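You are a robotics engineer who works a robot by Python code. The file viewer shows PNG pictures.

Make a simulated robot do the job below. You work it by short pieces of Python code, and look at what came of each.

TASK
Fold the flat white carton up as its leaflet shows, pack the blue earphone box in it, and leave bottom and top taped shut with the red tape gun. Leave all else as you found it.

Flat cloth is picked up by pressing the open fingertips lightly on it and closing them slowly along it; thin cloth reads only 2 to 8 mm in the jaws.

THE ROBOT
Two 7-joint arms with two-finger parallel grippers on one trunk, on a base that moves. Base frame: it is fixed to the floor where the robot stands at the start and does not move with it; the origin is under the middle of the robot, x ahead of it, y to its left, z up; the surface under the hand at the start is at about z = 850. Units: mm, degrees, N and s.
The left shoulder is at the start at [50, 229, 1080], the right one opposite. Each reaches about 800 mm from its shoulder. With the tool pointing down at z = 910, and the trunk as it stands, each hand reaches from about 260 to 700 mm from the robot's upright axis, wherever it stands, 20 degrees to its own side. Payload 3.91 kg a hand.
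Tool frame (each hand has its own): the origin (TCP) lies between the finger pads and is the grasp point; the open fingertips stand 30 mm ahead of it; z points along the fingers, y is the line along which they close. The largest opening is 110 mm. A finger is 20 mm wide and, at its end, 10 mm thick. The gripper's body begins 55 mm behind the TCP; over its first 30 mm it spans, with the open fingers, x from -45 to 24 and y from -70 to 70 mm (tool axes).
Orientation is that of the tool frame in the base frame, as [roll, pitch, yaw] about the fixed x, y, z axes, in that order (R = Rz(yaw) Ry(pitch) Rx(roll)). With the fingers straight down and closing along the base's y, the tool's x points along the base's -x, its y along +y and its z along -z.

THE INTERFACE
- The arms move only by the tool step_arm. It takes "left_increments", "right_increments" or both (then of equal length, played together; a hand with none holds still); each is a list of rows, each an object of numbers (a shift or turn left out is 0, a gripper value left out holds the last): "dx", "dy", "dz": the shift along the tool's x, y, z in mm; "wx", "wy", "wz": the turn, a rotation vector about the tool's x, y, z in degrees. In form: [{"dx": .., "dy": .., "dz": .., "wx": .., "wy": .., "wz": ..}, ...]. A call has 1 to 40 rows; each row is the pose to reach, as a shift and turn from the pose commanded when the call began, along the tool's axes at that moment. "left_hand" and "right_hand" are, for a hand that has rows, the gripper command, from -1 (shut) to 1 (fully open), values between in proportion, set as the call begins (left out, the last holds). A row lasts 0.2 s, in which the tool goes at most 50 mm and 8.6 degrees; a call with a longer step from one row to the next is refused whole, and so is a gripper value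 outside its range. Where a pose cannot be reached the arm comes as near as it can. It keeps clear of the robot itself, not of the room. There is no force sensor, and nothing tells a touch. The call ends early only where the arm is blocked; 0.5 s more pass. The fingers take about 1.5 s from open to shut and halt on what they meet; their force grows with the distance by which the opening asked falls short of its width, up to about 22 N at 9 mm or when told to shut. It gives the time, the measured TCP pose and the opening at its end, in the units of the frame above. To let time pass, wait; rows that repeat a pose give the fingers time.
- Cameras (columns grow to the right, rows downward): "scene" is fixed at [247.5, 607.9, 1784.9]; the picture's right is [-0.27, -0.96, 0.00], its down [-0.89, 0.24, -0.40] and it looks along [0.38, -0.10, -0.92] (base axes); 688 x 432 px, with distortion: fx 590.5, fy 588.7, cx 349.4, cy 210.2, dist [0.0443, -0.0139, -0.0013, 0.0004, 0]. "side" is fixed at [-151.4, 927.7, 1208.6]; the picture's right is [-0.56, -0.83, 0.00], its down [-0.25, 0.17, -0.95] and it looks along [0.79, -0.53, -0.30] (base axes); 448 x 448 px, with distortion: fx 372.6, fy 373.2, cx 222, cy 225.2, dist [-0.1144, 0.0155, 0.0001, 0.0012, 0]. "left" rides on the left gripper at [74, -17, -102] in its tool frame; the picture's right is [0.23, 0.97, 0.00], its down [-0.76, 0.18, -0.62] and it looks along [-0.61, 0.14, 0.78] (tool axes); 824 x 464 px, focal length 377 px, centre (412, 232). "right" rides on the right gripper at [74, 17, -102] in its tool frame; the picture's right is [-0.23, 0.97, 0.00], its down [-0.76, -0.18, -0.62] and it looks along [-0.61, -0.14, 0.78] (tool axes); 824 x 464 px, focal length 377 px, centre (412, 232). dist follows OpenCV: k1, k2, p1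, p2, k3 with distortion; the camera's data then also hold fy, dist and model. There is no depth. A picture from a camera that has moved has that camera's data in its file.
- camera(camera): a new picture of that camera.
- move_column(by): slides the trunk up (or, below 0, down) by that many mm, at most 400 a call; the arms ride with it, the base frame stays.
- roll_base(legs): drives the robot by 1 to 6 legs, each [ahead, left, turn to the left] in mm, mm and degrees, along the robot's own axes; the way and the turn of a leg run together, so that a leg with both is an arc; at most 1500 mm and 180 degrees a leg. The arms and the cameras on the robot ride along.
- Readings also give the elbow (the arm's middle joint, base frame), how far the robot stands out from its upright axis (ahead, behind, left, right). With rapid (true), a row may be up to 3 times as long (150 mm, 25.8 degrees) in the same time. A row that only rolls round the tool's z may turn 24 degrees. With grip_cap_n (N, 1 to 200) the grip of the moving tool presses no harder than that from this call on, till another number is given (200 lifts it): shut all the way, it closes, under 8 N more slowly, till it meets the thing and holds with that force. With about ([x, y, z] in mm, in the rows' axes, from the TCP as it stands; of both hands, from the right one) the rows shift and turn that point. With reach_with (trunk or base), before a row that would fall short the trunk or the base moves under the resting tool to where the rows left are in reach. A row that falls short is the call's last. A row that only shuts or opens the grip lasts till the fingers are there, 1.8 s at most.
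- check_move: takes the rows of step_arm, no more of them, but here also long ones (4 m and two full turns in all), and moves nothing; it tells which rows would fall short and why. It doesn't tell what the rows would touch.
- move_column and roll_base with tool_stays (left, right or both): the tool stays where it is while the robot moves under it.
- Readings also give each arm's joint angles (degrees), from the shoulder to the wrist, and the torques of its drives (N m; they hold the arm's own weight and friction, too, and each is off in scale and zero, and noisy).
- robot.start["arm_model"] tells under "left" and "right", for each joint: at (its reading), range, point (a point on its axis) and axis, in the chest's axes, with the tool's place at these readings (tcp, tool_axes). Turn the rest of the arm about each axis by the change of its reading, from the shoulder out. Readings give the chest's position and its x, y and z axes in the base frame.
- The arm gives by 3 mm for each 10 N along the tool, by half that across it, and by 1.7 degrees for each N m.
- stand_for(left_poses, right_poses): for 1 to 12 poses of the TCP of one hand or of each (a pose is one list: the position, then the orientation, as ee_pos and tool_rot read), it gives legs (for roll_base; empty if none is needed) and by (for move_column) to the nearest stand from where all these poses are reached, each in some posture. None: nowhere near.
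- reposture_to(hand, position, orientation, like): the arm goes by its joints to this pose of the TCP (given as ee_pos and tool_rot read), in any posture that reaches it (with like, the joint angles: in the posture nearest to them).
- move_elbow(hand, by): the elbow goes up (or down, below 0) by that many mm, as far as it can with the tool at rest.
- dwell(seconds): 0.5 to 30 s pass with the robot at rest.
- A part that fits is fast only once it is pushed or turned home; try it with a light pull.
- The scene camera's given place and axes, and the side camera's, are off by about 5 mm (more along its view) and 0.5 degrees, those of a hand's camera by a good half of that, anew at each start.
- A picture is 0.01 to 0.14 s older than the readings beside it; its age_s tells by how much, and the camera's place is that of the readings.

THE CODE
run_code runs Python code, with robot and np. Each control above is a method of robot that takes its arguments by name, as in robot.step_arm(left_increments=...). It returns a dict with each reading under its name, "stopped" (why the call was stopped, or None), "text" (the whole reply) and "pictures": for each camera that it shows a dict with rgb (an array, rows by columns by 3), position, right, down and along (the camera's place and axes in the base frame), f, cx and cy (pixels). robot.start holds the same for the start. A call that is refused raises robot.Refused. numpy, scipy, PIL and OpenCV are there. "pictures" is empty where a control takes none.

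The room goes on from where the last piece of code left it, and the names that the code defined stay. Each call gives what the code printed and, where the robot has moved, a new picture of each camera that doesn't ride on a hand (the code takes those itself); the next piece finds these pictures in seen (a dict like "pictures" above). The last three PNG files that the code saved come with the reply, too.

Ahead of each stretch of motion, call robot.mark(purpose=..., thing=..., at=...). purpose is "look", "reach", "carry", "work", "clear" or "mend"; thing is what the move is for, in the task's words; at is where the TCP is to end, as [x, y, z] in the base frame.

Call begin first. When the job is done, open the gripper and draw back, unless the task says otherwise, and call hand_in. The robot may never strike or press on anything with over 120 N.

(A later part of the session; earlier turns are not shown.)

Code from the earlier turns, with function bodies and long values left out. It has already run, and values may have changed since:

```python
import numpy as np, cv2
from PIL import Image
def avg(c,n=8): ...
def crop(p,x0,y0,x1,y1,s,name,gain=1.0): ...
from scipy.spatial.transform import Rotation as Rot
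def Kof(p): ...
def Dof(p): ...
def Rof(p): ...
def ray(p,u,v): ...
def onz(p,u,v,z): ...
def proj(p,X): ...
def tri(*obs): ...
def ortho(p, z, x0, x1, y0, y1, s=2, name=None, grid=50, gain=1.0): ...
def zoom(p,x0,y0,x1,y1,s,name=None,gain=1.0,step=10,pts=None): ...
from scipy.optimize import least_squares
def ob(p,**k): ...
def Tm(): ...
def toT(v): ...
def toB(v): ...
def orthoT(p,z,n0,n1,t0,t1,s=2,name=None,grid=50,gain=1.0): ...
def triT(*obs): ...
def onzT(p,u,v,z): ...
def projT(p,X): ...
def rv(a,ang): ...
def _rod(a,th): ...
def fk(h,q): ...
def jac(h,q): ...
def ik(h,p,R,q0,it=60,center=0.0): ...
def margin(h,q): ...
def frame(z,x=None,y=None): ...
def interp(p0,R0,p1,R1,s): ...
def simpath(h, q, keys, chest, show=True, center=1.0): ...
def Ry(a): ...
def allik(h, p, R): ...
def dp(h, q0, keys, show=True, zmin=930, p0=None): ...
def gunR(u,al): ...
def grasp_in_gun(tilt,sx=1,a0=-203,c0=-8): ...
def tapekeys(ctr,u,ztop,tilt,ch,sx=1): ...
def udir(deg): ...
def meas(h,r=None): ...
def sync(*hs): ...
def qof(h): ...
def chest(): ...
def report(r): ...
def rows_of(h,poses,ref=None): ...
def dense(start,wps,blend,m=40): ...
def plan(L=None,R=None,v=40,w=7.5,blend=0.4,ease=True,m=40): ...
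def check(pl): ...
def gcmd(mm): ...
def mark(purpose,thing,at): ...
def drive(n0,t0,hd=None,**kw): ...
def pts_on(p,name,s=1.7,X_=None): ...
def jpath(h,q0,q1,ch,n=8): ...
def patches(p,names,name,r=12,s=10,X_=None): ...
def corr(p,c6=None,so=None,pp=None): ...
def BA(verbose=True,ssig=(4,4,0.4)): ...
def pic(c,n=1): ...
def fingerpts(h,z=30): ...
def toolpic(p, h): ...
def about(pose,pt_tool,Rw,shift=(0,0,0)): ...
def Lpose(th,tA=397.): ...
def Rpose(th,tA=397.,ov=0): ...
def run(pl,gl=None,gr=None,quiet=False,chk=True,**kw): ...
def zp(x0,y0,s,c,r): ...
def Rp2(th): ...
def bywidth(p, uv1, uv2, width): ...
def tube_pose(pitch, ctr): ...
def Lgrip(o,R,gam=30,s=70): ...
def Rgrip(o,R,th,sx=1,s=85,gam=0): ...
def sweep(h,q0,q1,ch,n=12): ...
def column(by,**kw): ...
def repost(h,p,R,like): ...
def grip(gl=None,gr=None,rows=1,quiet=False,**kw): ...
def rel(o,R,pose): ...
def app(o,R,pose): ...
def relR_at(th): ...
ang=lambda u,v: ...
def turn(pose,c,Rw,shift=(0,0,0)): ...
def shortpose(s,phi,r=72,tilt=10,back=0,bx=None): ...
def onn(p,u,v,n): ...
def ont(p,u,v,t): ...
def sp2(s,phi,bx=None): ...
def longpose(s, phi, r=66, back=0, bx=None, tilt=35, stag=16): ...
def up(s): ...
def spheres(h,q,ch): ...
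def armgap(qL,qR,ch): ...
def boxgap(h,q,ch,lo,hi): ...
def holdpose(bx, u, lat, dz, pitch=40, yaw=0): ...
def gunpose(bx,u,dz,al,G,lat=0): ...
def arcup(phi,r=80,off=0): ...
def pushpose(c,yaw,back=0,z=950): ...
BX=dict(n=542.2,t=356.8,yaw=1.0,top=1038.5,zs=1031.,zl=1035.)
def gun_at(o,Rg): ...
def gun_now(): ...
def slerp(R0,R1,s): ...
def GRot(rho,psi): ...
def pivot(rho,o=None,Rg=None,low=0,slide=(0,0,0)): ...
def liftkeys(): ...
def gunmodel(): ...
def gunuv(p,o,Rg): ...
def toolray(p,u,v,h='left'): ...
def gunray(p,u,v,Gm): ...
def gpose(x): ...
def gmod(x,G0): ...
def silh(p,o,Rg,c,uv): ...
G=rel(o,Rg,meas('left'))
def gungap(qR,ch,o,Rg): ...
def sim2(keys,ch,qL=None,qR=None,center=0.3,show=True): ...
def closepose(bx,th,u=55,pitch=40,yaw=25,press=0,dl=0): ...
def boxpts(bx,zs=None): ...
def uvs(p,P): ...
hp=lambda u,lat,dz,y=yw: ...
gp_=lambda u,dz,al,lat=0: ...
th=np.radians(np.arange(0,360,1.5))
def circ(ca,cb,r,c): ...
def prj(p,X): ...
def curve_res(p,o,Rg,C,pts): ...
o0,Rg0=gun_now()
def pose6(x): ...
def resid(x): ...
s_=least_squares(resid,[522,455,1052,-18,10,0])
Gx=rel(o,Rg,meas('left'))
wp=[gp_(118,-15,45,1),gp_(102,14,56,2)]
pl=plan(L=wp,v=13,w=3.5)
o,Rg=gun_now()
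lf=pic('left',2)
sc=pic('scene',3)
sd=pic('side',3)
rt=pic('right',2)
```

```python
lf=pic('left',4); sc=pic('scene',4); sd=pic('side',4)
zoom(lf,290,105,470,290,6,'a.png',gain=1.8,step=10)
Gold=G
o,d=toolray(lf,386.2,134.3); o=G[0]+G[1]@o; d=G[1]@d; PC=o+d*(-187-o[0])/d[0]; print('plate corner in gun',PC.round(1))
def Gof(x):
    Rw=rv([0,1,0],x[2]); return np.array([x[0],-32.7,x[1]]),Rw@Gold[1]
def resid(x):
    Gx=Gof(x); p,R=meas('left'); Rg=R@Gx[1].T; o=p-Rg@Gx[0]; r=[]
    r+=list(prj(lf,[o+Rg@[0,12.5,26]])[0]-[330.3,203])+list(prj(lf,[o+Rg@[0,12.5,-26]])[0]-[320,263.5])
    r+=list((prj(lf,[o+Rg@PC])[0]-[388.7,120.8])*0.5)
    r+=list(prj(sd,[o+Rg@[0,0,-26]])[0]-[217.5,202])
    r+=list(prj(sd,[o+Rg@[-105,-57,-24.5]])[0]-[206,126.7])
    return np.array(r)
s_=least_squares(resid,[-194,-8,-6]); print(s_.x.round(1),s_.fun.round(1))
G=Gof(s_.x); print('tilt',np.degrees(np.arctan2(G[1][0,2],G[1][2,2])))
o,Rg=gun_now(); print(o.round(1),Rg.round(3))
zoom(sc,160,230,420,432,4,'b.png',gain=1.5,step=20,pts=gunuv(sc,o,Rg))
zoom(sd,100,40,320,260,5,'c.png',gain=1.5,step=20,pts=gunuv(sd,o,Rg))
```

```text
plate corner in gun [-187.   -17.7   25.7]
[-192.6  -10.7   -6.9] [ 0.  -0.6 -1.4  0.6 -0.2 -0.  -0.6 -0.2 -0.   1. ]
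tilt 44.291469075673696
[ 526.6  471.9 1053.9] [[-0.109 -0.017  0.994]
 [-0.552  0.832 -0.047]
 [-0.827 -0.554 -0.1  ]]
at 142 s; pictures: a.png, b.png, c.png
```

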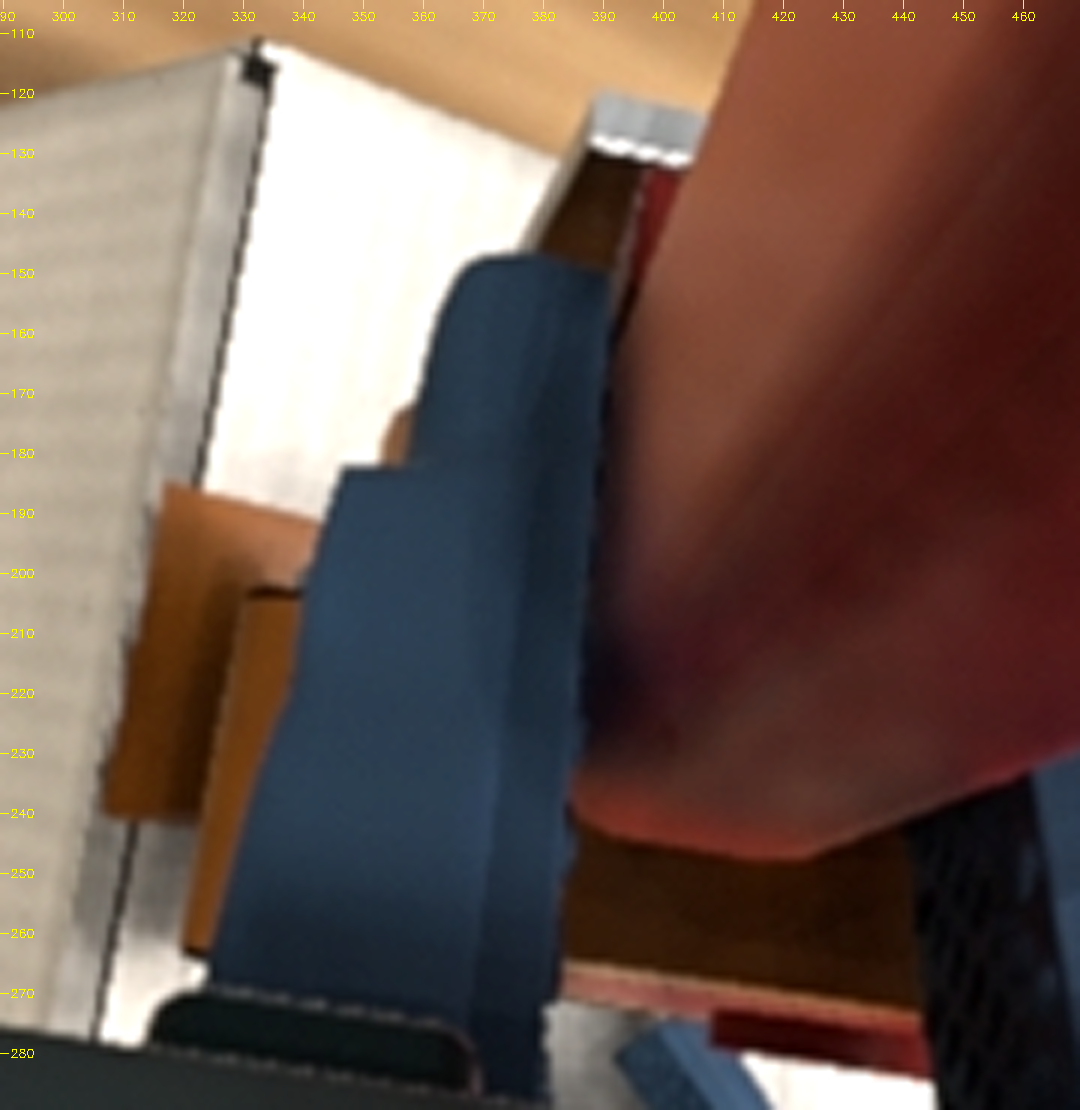

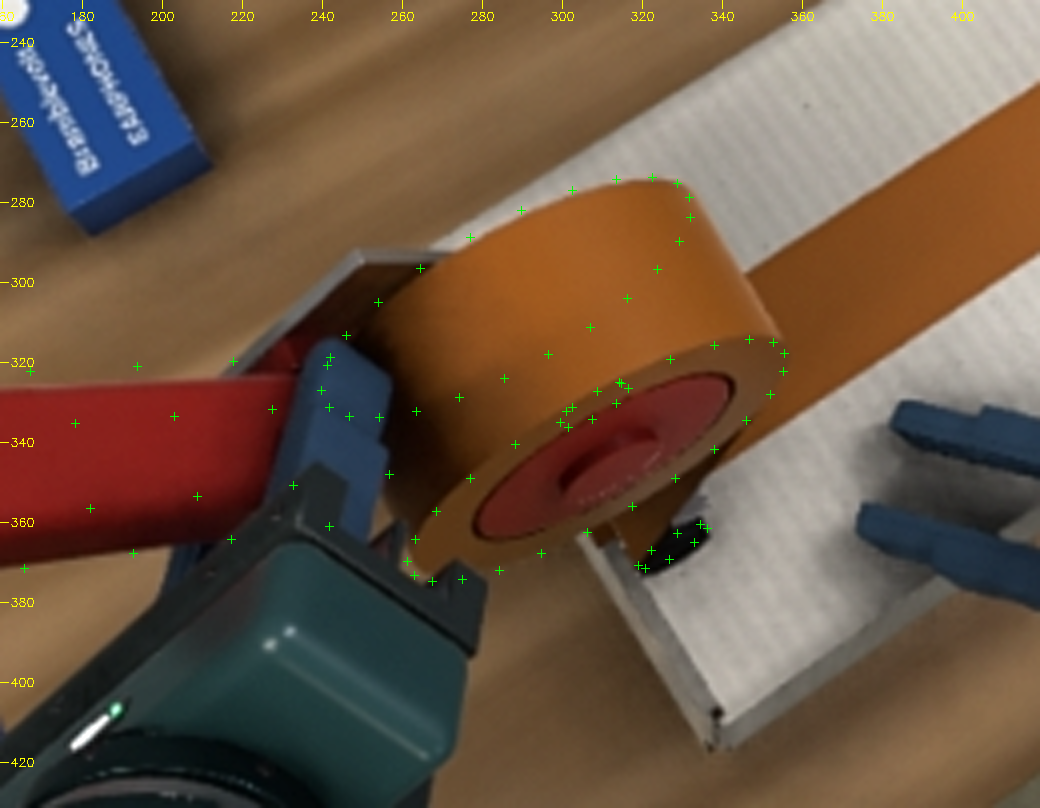

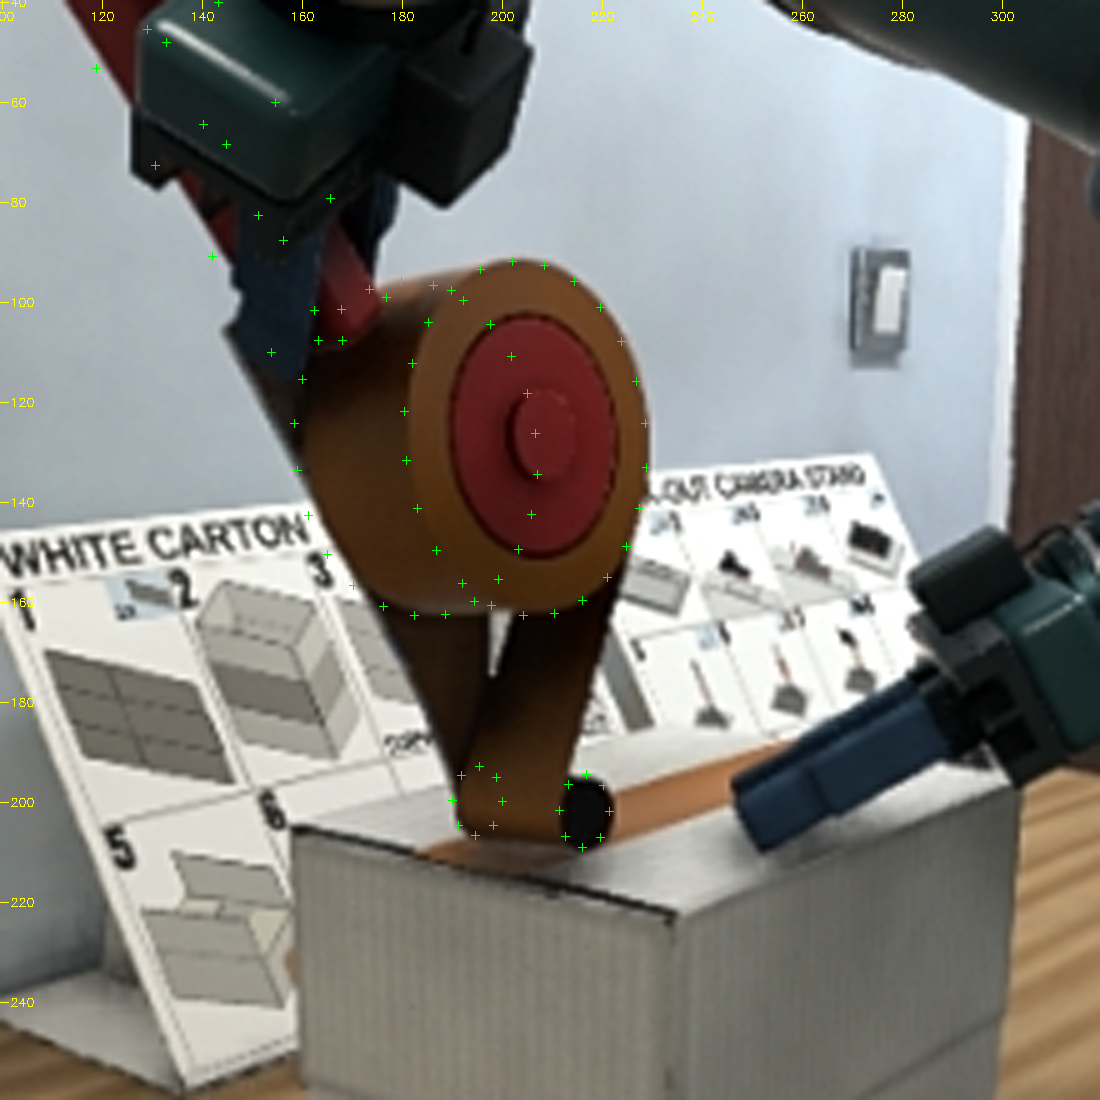

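```python
print('tape end',onzT(lf,316.7,185,1039).round(1),onzT(lf,306.5,241,1039).round(1))
gp_=lambda u,dz,al,lat=0: gunpose(BX,u,dz,al,G,lat)
wp=[gp_(103,15,56,0.5),gp_(112,10.5,54,1),gp_(119,10,50,1),gp_(126,6.5,46,1),gp_(130.5,1.5,43,1),gp_(131.5,-6,42,1),gp_(131,-16,41,1)]
dp('left',qof('left'),[('e',*wp[-1],chest()),('d',*gp_(130,-58,41),chest()),('cut',*gp_(135,-58,62),chest())])
pl=plan(L=wp,v=8,w=2.5,blend=0.3); print(len(pl['left']))
mark('work','red tape gun',gp_(130,-58,41)[0]); run(pl)
o,Rg=gun_now(); print('roller',o.round(1))
lf=pic('left',2); sc=pic('scene',3); sd=pic('side',3)
zoom(lf,200,40,520,290,4,'a.png',gain=1.3,step=20,pts=gunuv(lf,o,Rg))
zoom(sc,160,230,420,432,4,'b.png',gain=1.5,step=20,pts=gunuv(sc,o,Rg))
zoom(sd,100,100,320,320,5,'c.png',gain=1.5,step=20,pts=gunuv(sd,o,Rg))
```

```text
tape end [ 563.9  493.5 1039. ] [ 517.1  492.7 1039. ]
l e        q [  31   86  -18   98  121  -48 -158] marg 14 jump 45 elb [ 100  747 1195] wr [ 393  722 1260]
l d        q [  10   88   -6   99  126  -40 -165] marg 7 jump 21 elb [  93  748 1197] wr [ 392  721 1218]
l cut      q [  -8  119    3  111  123  -23 -153] marg 12 jump 18 elb [ 113  709 1353] wr [ 393  626 1283]
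  cost 1624
17
l [ 528.   625.6 1173.1] z [ 0.73 -0.51 -0.46] gap 21.8 dev [-2.3  1.9 -0.5] 0.7 deg 
   q [96, 89, -86, 98, 125, -45, -160] tq [9.56, -2.82, 7.85, 0.42, 0.95, 0.87, 0.55] elb [  97.  747. 1208.]
r [ 465.1  391.  1062.5] z [ 0.69  0.52 -0.51] gap 22.1 dev [0.8 0.1 8.6] 1.4 deg 
   q [69, 0, -80, 103, 19, -74, 63] tq [5.44, -0.68, 0.06, -0.85, 1.5, -0.81, 0.27] elb [ 362.    0. 1096.]
chest [  21.   208.6 1205.2] base [-46.7, 203.1, 16.7] t 145.7
roller [ 541.5  503.6 1020.7]
at 146 s; pictures: scene, side, a.png, b.png, c.png
```

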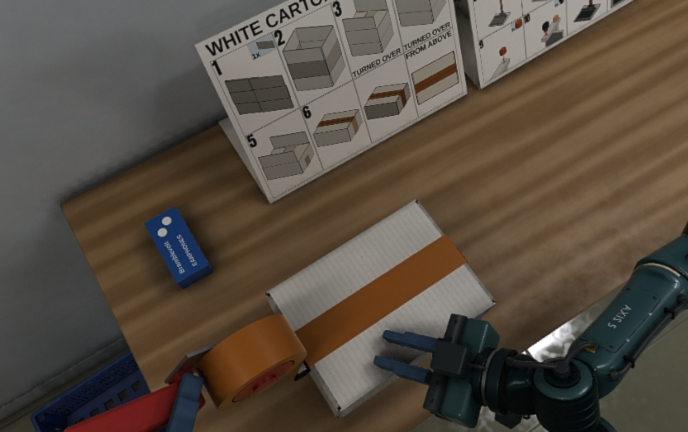

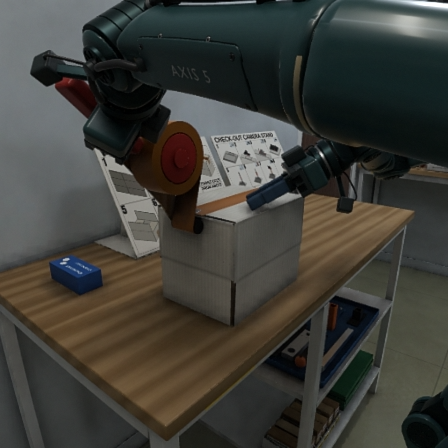

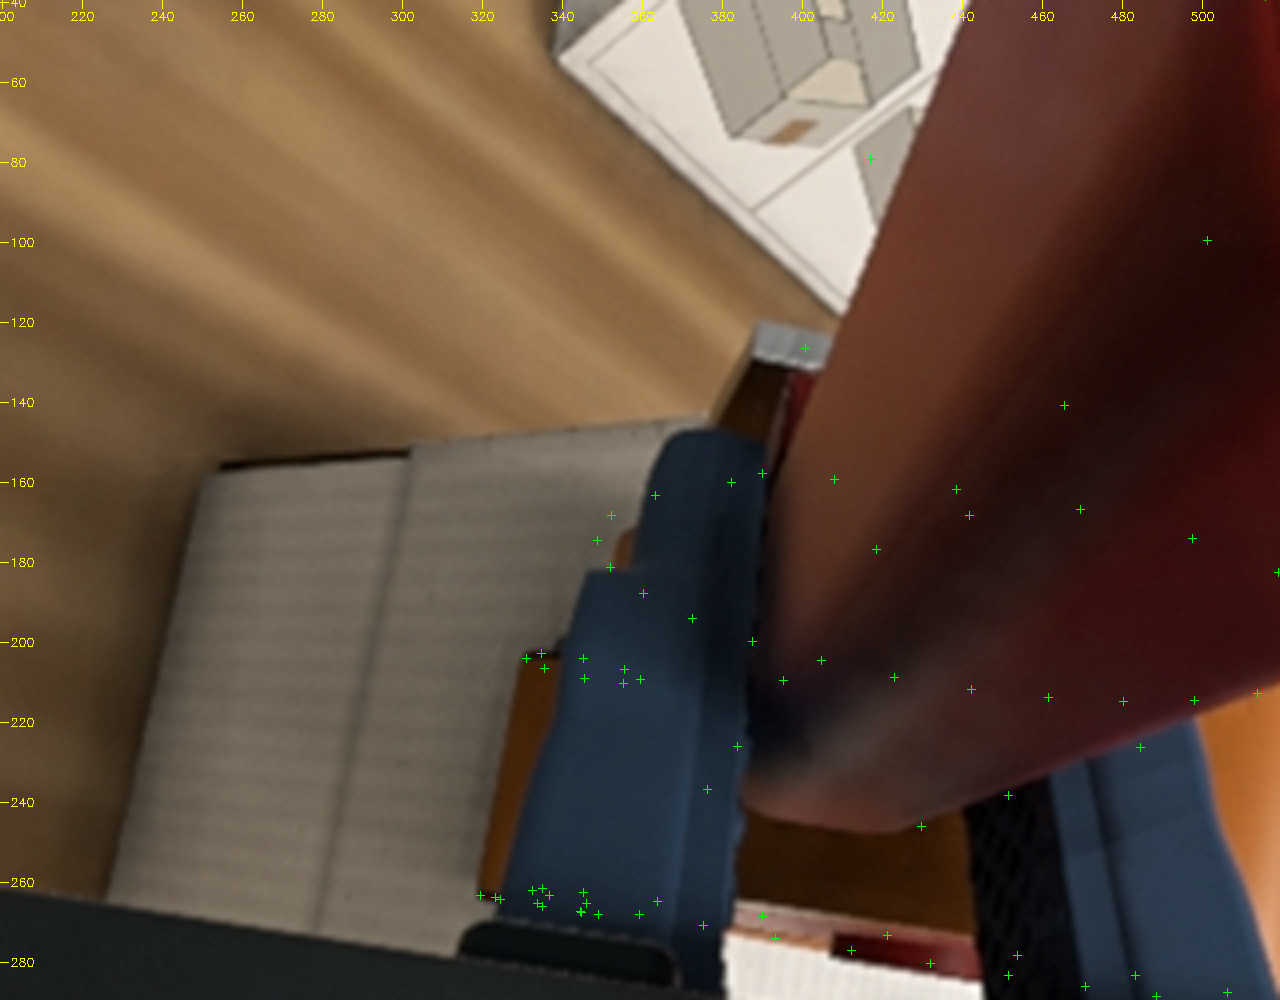

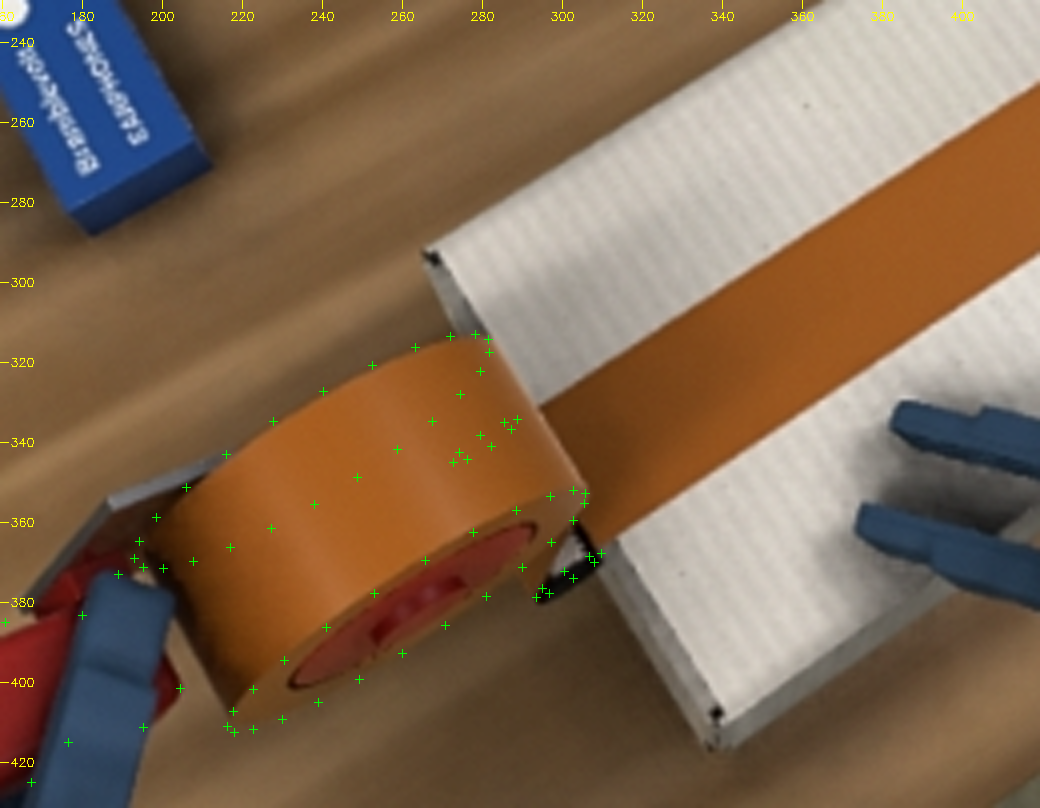

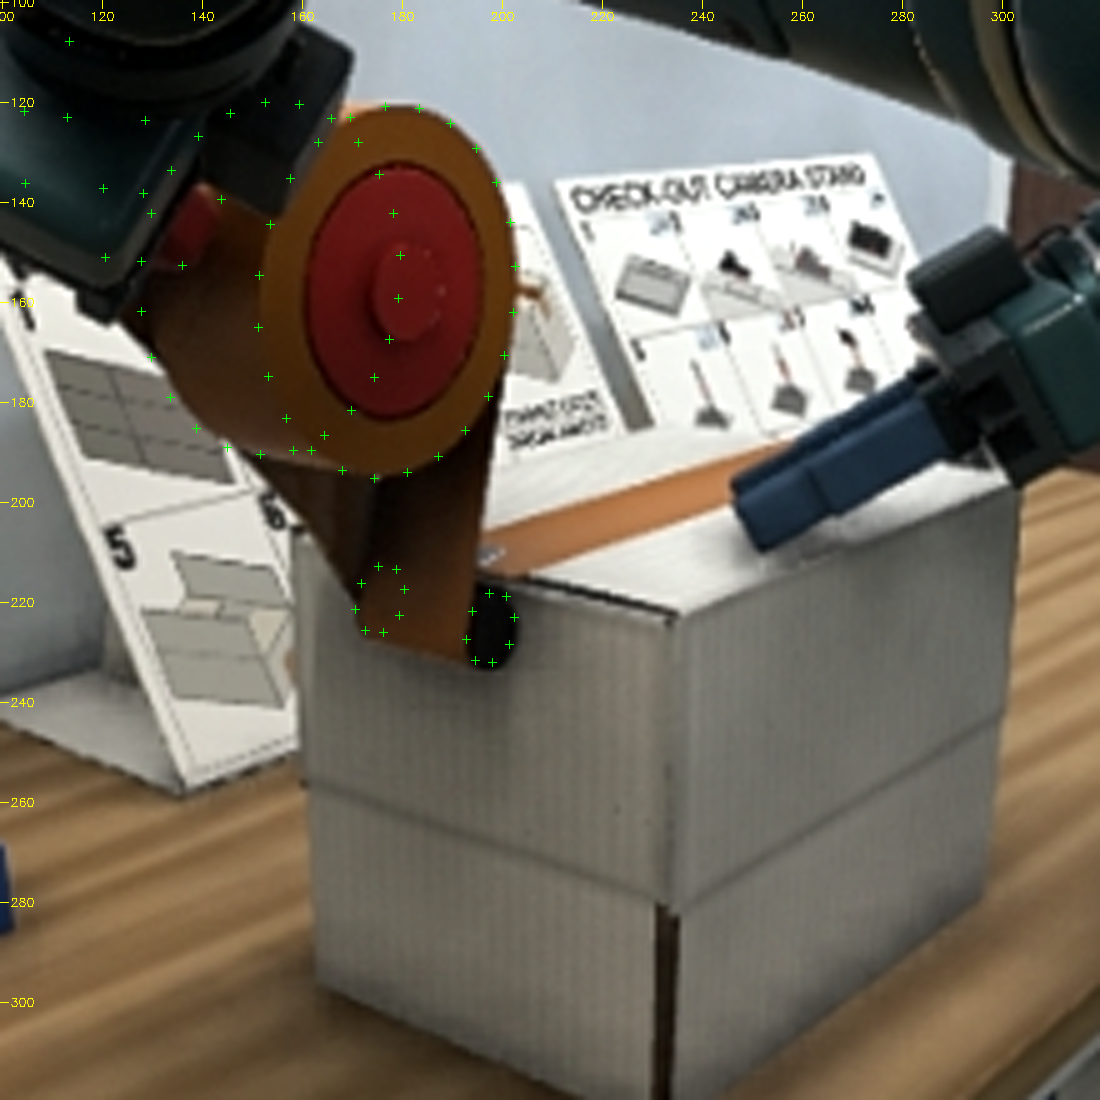

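```python
wp=[gp_(130.5,-30,41,1),gp_(130.5,-58,41.5,1)]
pl=plan(L=wp,v=9,w=2.5,blend=0.3); run(pl)
o,Rg=gun_now(); print('roller',o.round(1),'alpha',np.degrees(np.arctan2(-Rg[2,0],-Rg[1,0])))
lf=pic('left',2); sc=pic('scene',3); sd=pic('side',3); rt=pic('right',2)
zoom(lf,200,40,520,290,4,'a.png',gain=1.3,step=20)
zoom(sc,160,230,420,432,4,'b.png',gain=1.5,step=20)
zoom(sd,120,140,280,320,6,'c.png',gain=1.7,step=20)
```

```text
l [ 528.3  623.4 1131.3] z [ 0.73 -0.5  -0.47] gap 22.2 dev [-2.   1.5 -1.3] 0.6 deg 
   q [91, 90, -89, 99, 127, -39, -166] tq [9.01, -1.45, 7.96, 0.68, 1.03, 0.81, 0.47] elb [  92.  750. 1207.]
r [ 465.1  391.  1062.5] z [ 0.69  0.52 -0.51] gap 22.1 dev [0.8 0.1 8.6] 1.4 deg 
   q [69, 0, -80, 103, 19, -74, 63] tq [5.36, -0.77, 0.02, -1.11, 1.51, -0.79, 0.18] elb [ 362.    0. 1096.]
chest [  21.   208.6 1205.2] base [-46.7, 203.1, 16.7] t 147.2
roller [541.8 502.4 978.1] alpha 41.99798833154293
at 147 s; pictures: scene, side, a.png, b.png, c.png
```

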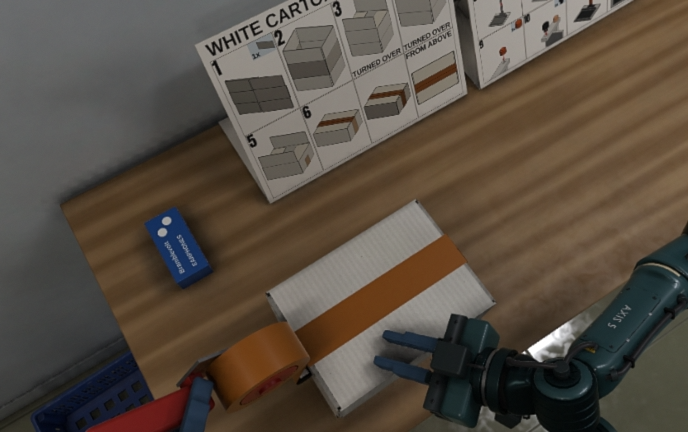

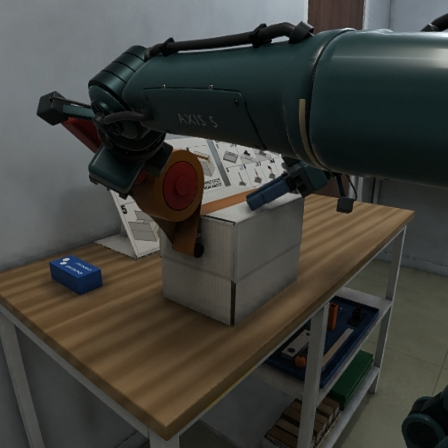

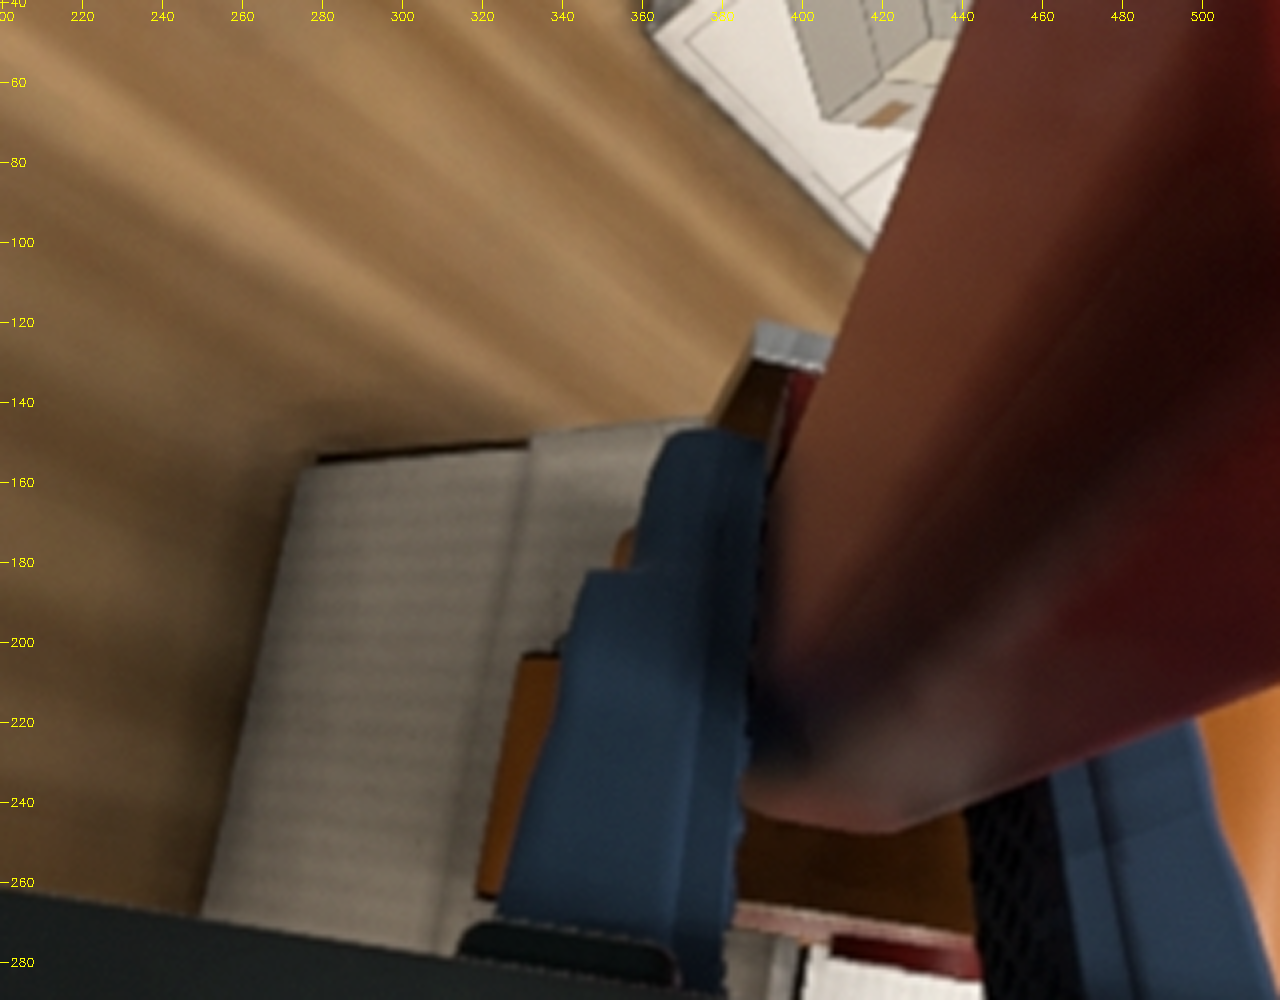

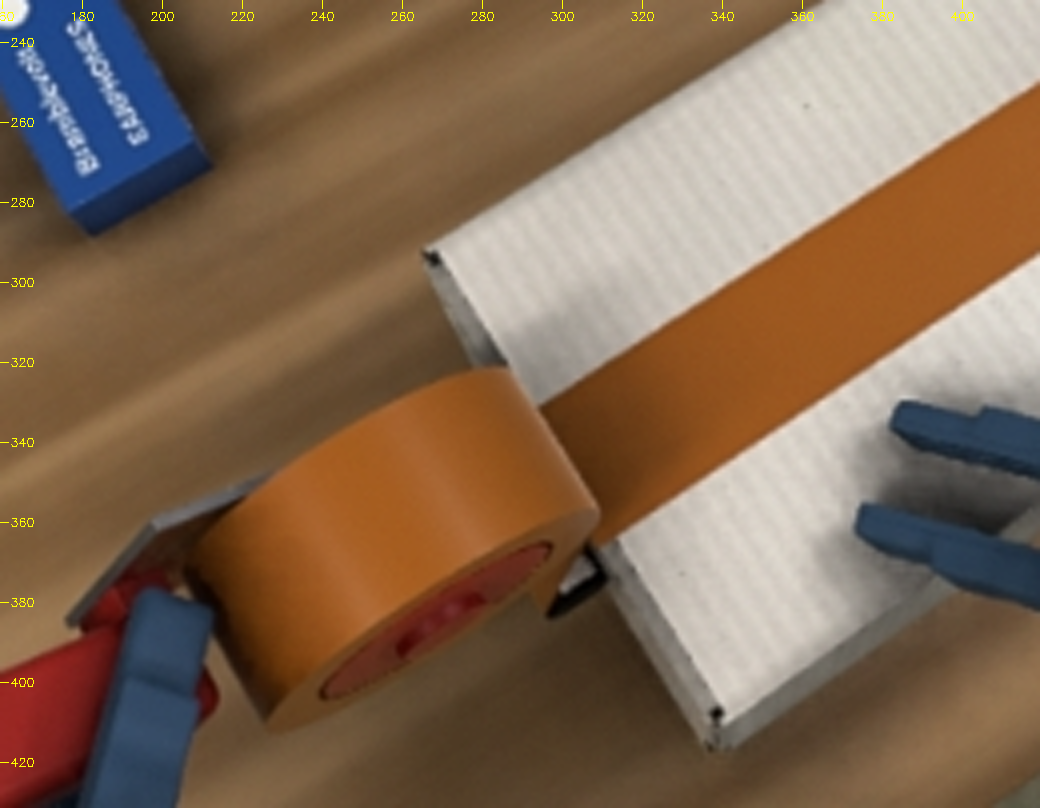

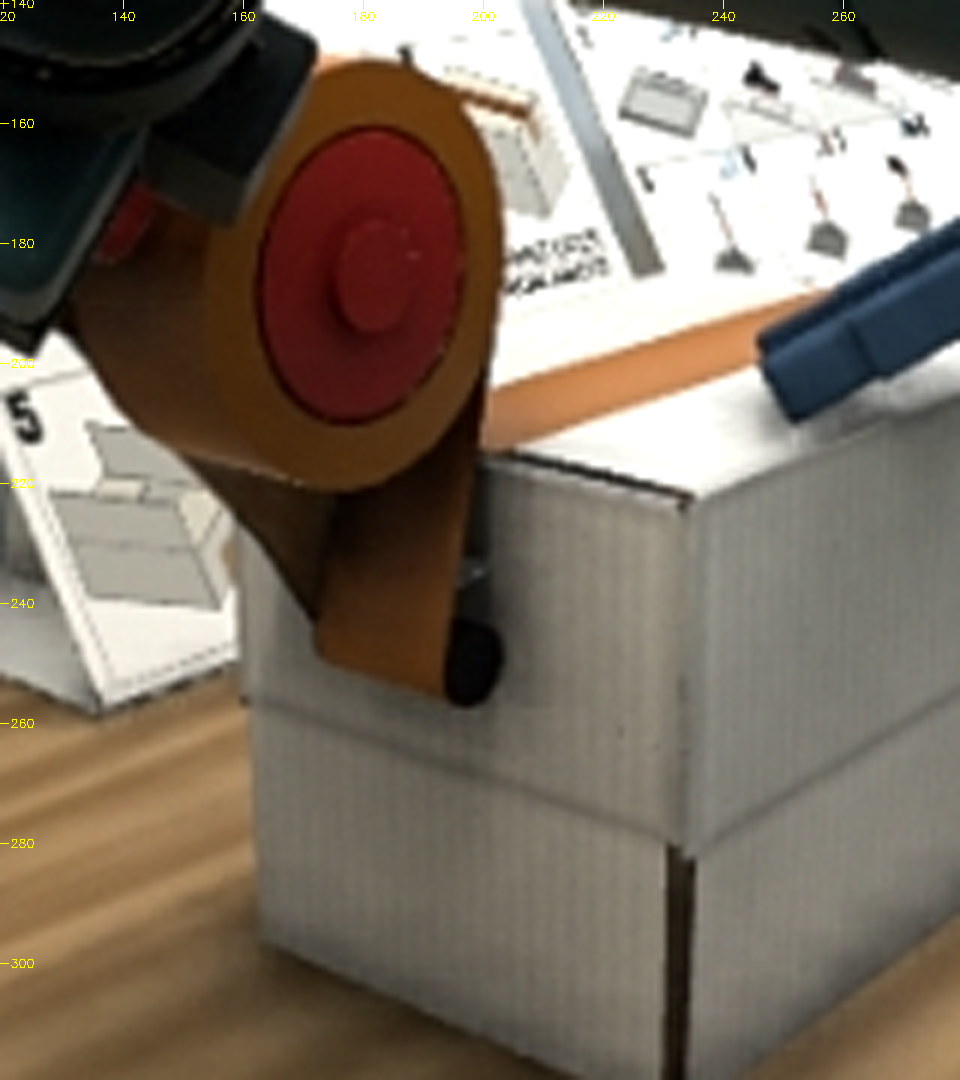

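```python
sd=pic('side',8); sc=pic('scene',8); rt=pic('right',3); lf=pic('left',4)
lane=np.array([(540.5+s*23.7,491.5,z) for s in (-1,1) for z in (1038,1025,1010,995,980)],float)
zoom(sd,180,200,220,265,16,'a.png',gain=2.6,step=10,pts=uvs(sd,lane))
zoom(sc,285,350,330,390,22,'b.png',gain=3,step=10,pts=uvs(sc,lane))
zoom(lf,370,240,460,300,12,'c.png',gain=2,step=10,pts=uvs(lf,lane))
```

```text
at 147 s; pictures: a.png, b.png, c.png
```

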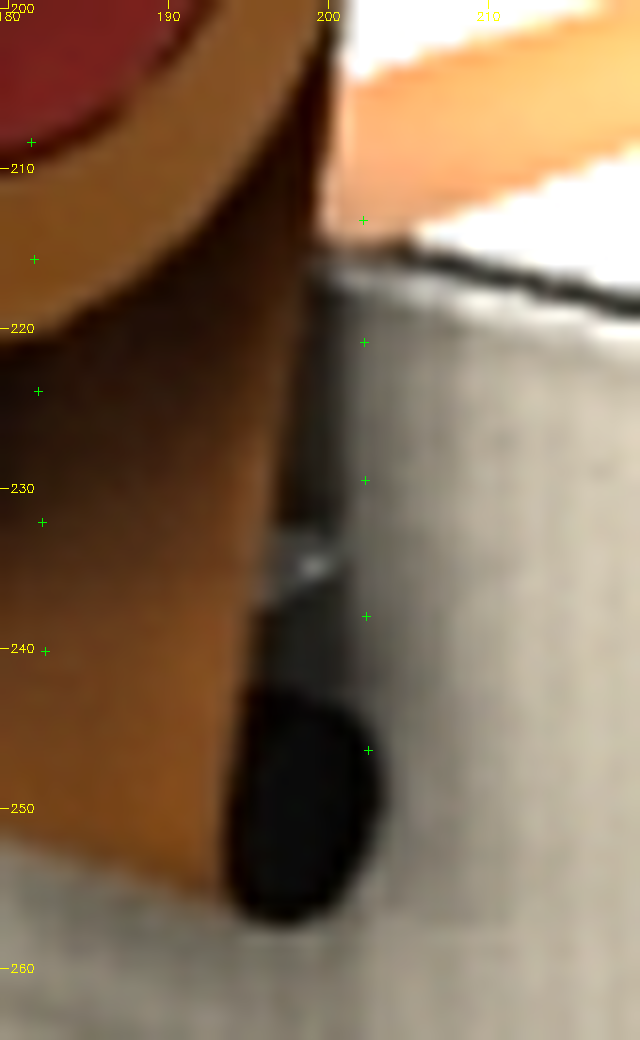

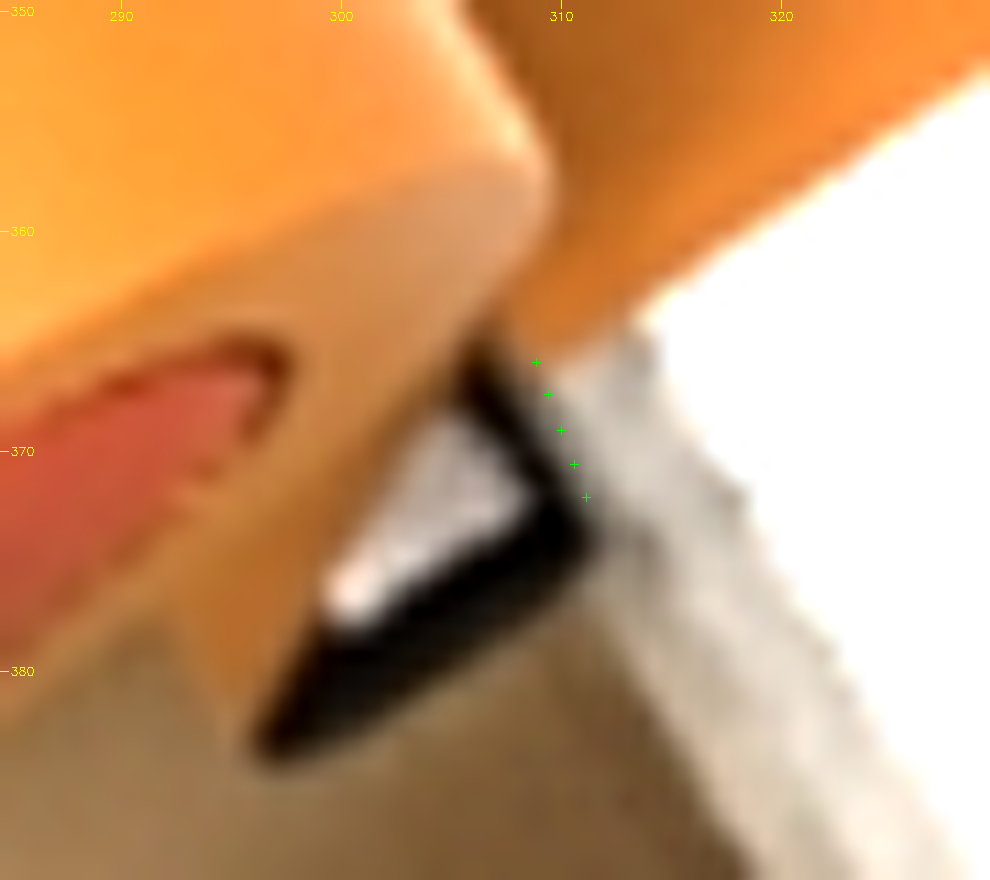

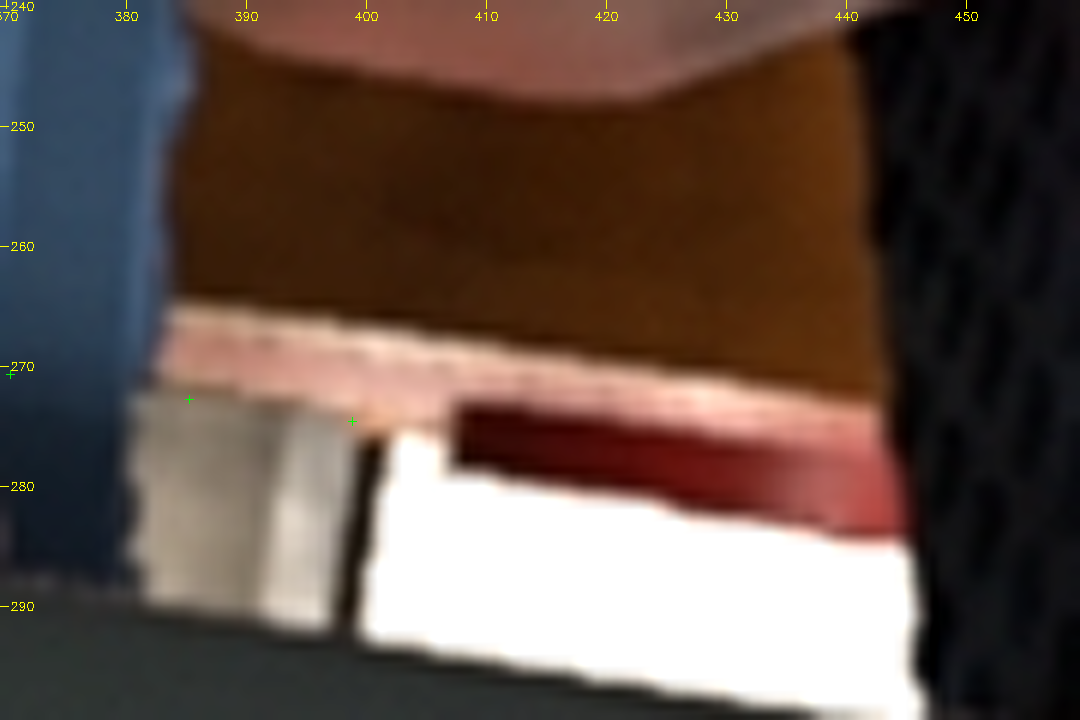

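```python
im=sd['rgb'].astype(int)
for y in (216,219,223,227,230,239,241):
    print(y,[tuple(im[y,x].tolist()) for x in range(196,206)])
Image.fromarray(np.clip(rt['rgb']*1.5,0,255).astype(np.uint8)).save('a.png')
zoom(sc,425,215,485,275,16,'b.png',gain=1.6,step=10)
```

```text
216 [(19, 8, 3), (20, 10, 3), (21, 11, 5), (25, 18, 13), (30, 25, 21), (42, 37, 33), (42, 37, 32), (38, 33, 28), (37, 33, 28), (27, 24, 20)]
219 [(22, 11, 3), (26, 15, 7), (24, 15, 8), (15, 9, 5), (13, 11, 8), (22, 20, 18), (30, 29, 26), (38, 36, 32), (41, 39, 34), (44, 43, 38)]
223 [(30, 17, 8), (31, 20, 11), (19, 11, 6), (15, 11, 8), (16, 14, 12), (25, 24, 21), (36, 35, 31), (43, 41, 37), (46, 44, 39), (51, 49, 44)]
227 [(38, 24, 12), (26, 16, 8), (15, 10, 5), (14, 12, 9), (16, 14, 11), (26, 24, 21), (36, 35, 31), (40, 38, 34), (44, 42, 37), (49, 46, 41)]
230 [(41, 27, 16), (20, 11, 4), (11, 7, 3), (12, 10, 7), (15, 14, 11), (23, 21, 18), (34, 33, 29), (38, 36, 32), (43, 41, 36), (49, 47, 42)]
239 [(15, 9, 4), (11, 9, 6), (12, 12, 10), (13, 12, 10), (14, 14, 12), (19, 18, 16), (28, 27, 24), (34, 32, 28), (37, 36, 32), (43, 41, 36)]
241 [(13, 9, 5), (11, 10, 8), (12, 12, 11), (12, 12, 11), (13, 12, 11), (17, 16, 14), (26, 24, 22), (31, 29, 26), (36, 34, 30), (42, 40, 36)]
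at 147 s; pictures: a.png, b.png
```

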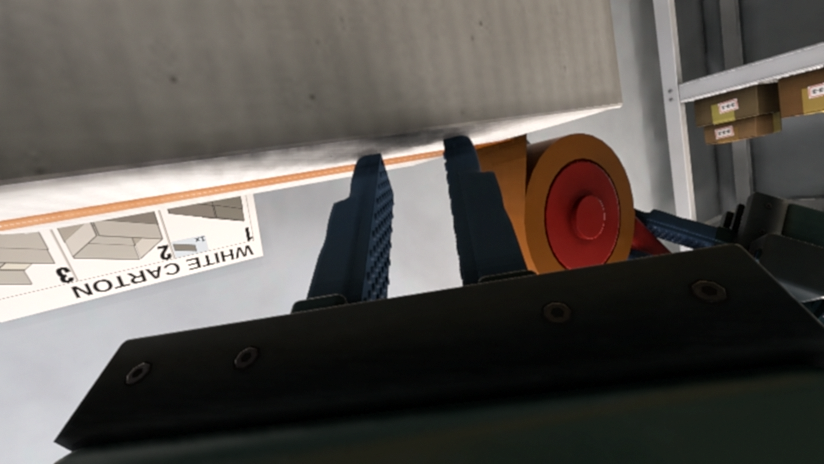

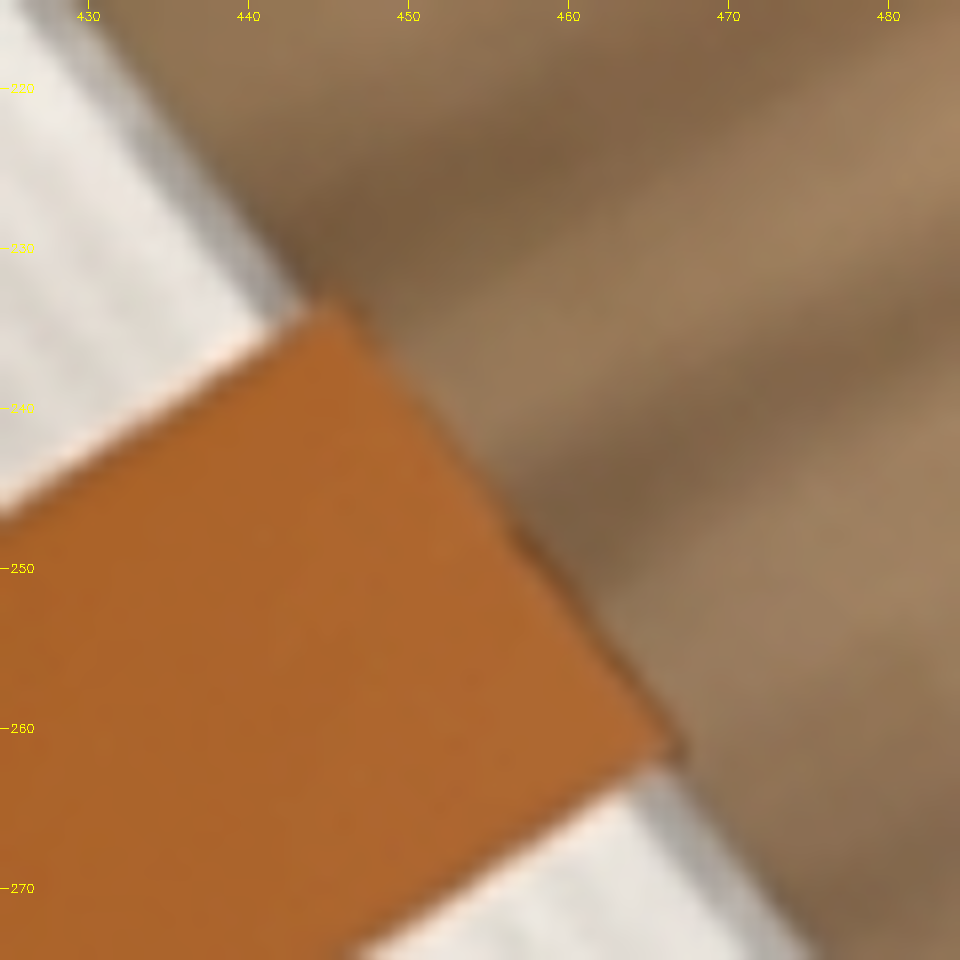

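```python
wp=[gp_(145,-48,42,1),gp_(156,-22,43,1)]
mark('mend','red tape gun',wp[-1][0])
pl=plan(L=wp,v=12,w=3); run(pl)
o,Rg=gun_now(); print('roller',o.round(1),'alpha',np.degrees(np.arctan2(-Rg[2,0],-Rg[1,0])))
lf=pic('left',2); sc=pic('scene',5); sd=pic('side',6); rt=pic('right',2)
zoom(sc,240,300,360,420,8,'b.png',gain=1.8,step=20)
zoom(sd,140,170,240,280,10,'a.png',gain=2.2,step=20)
zoom(rt,420,90,640,260,5,'c.png',gain=2,step=20)
```

```text
l [ 527.1  643.5 1171.3] z [ 0.72 -0.5  -0.47] gap 21.9 dev [-2.9  0.1 -0.5] 0.3 deg 
   q [94, 89, -84, 95, 127, -47, -164] tq [9.86, -1.92, 8.18, 0.06, 0.63, 0.93, 0.29] elb [  94.  748. 1209.]
r [ 465.2  390.9 1062.5] z [ 0.69  0.52 -0.51] gap 22.1 dev [ 0.9 -0.   8.6] 1.4 deg 
   q [69, 0, -80, 103, 19, -74, 63] tq [5.57, -0.66, 0.32, -0.93, 1.64, -0.78, 0.18] elb [ 362.    0. 1096.]
chest [  21.   208.4 1205.2] base [-46.7, 203.1, 16.7] t 148.8
roller [ 539.4  524.1 1016.7] alpha 42.66380712266512
at 149 s; pictures: scene, side, b.png, a.png, c.png
```

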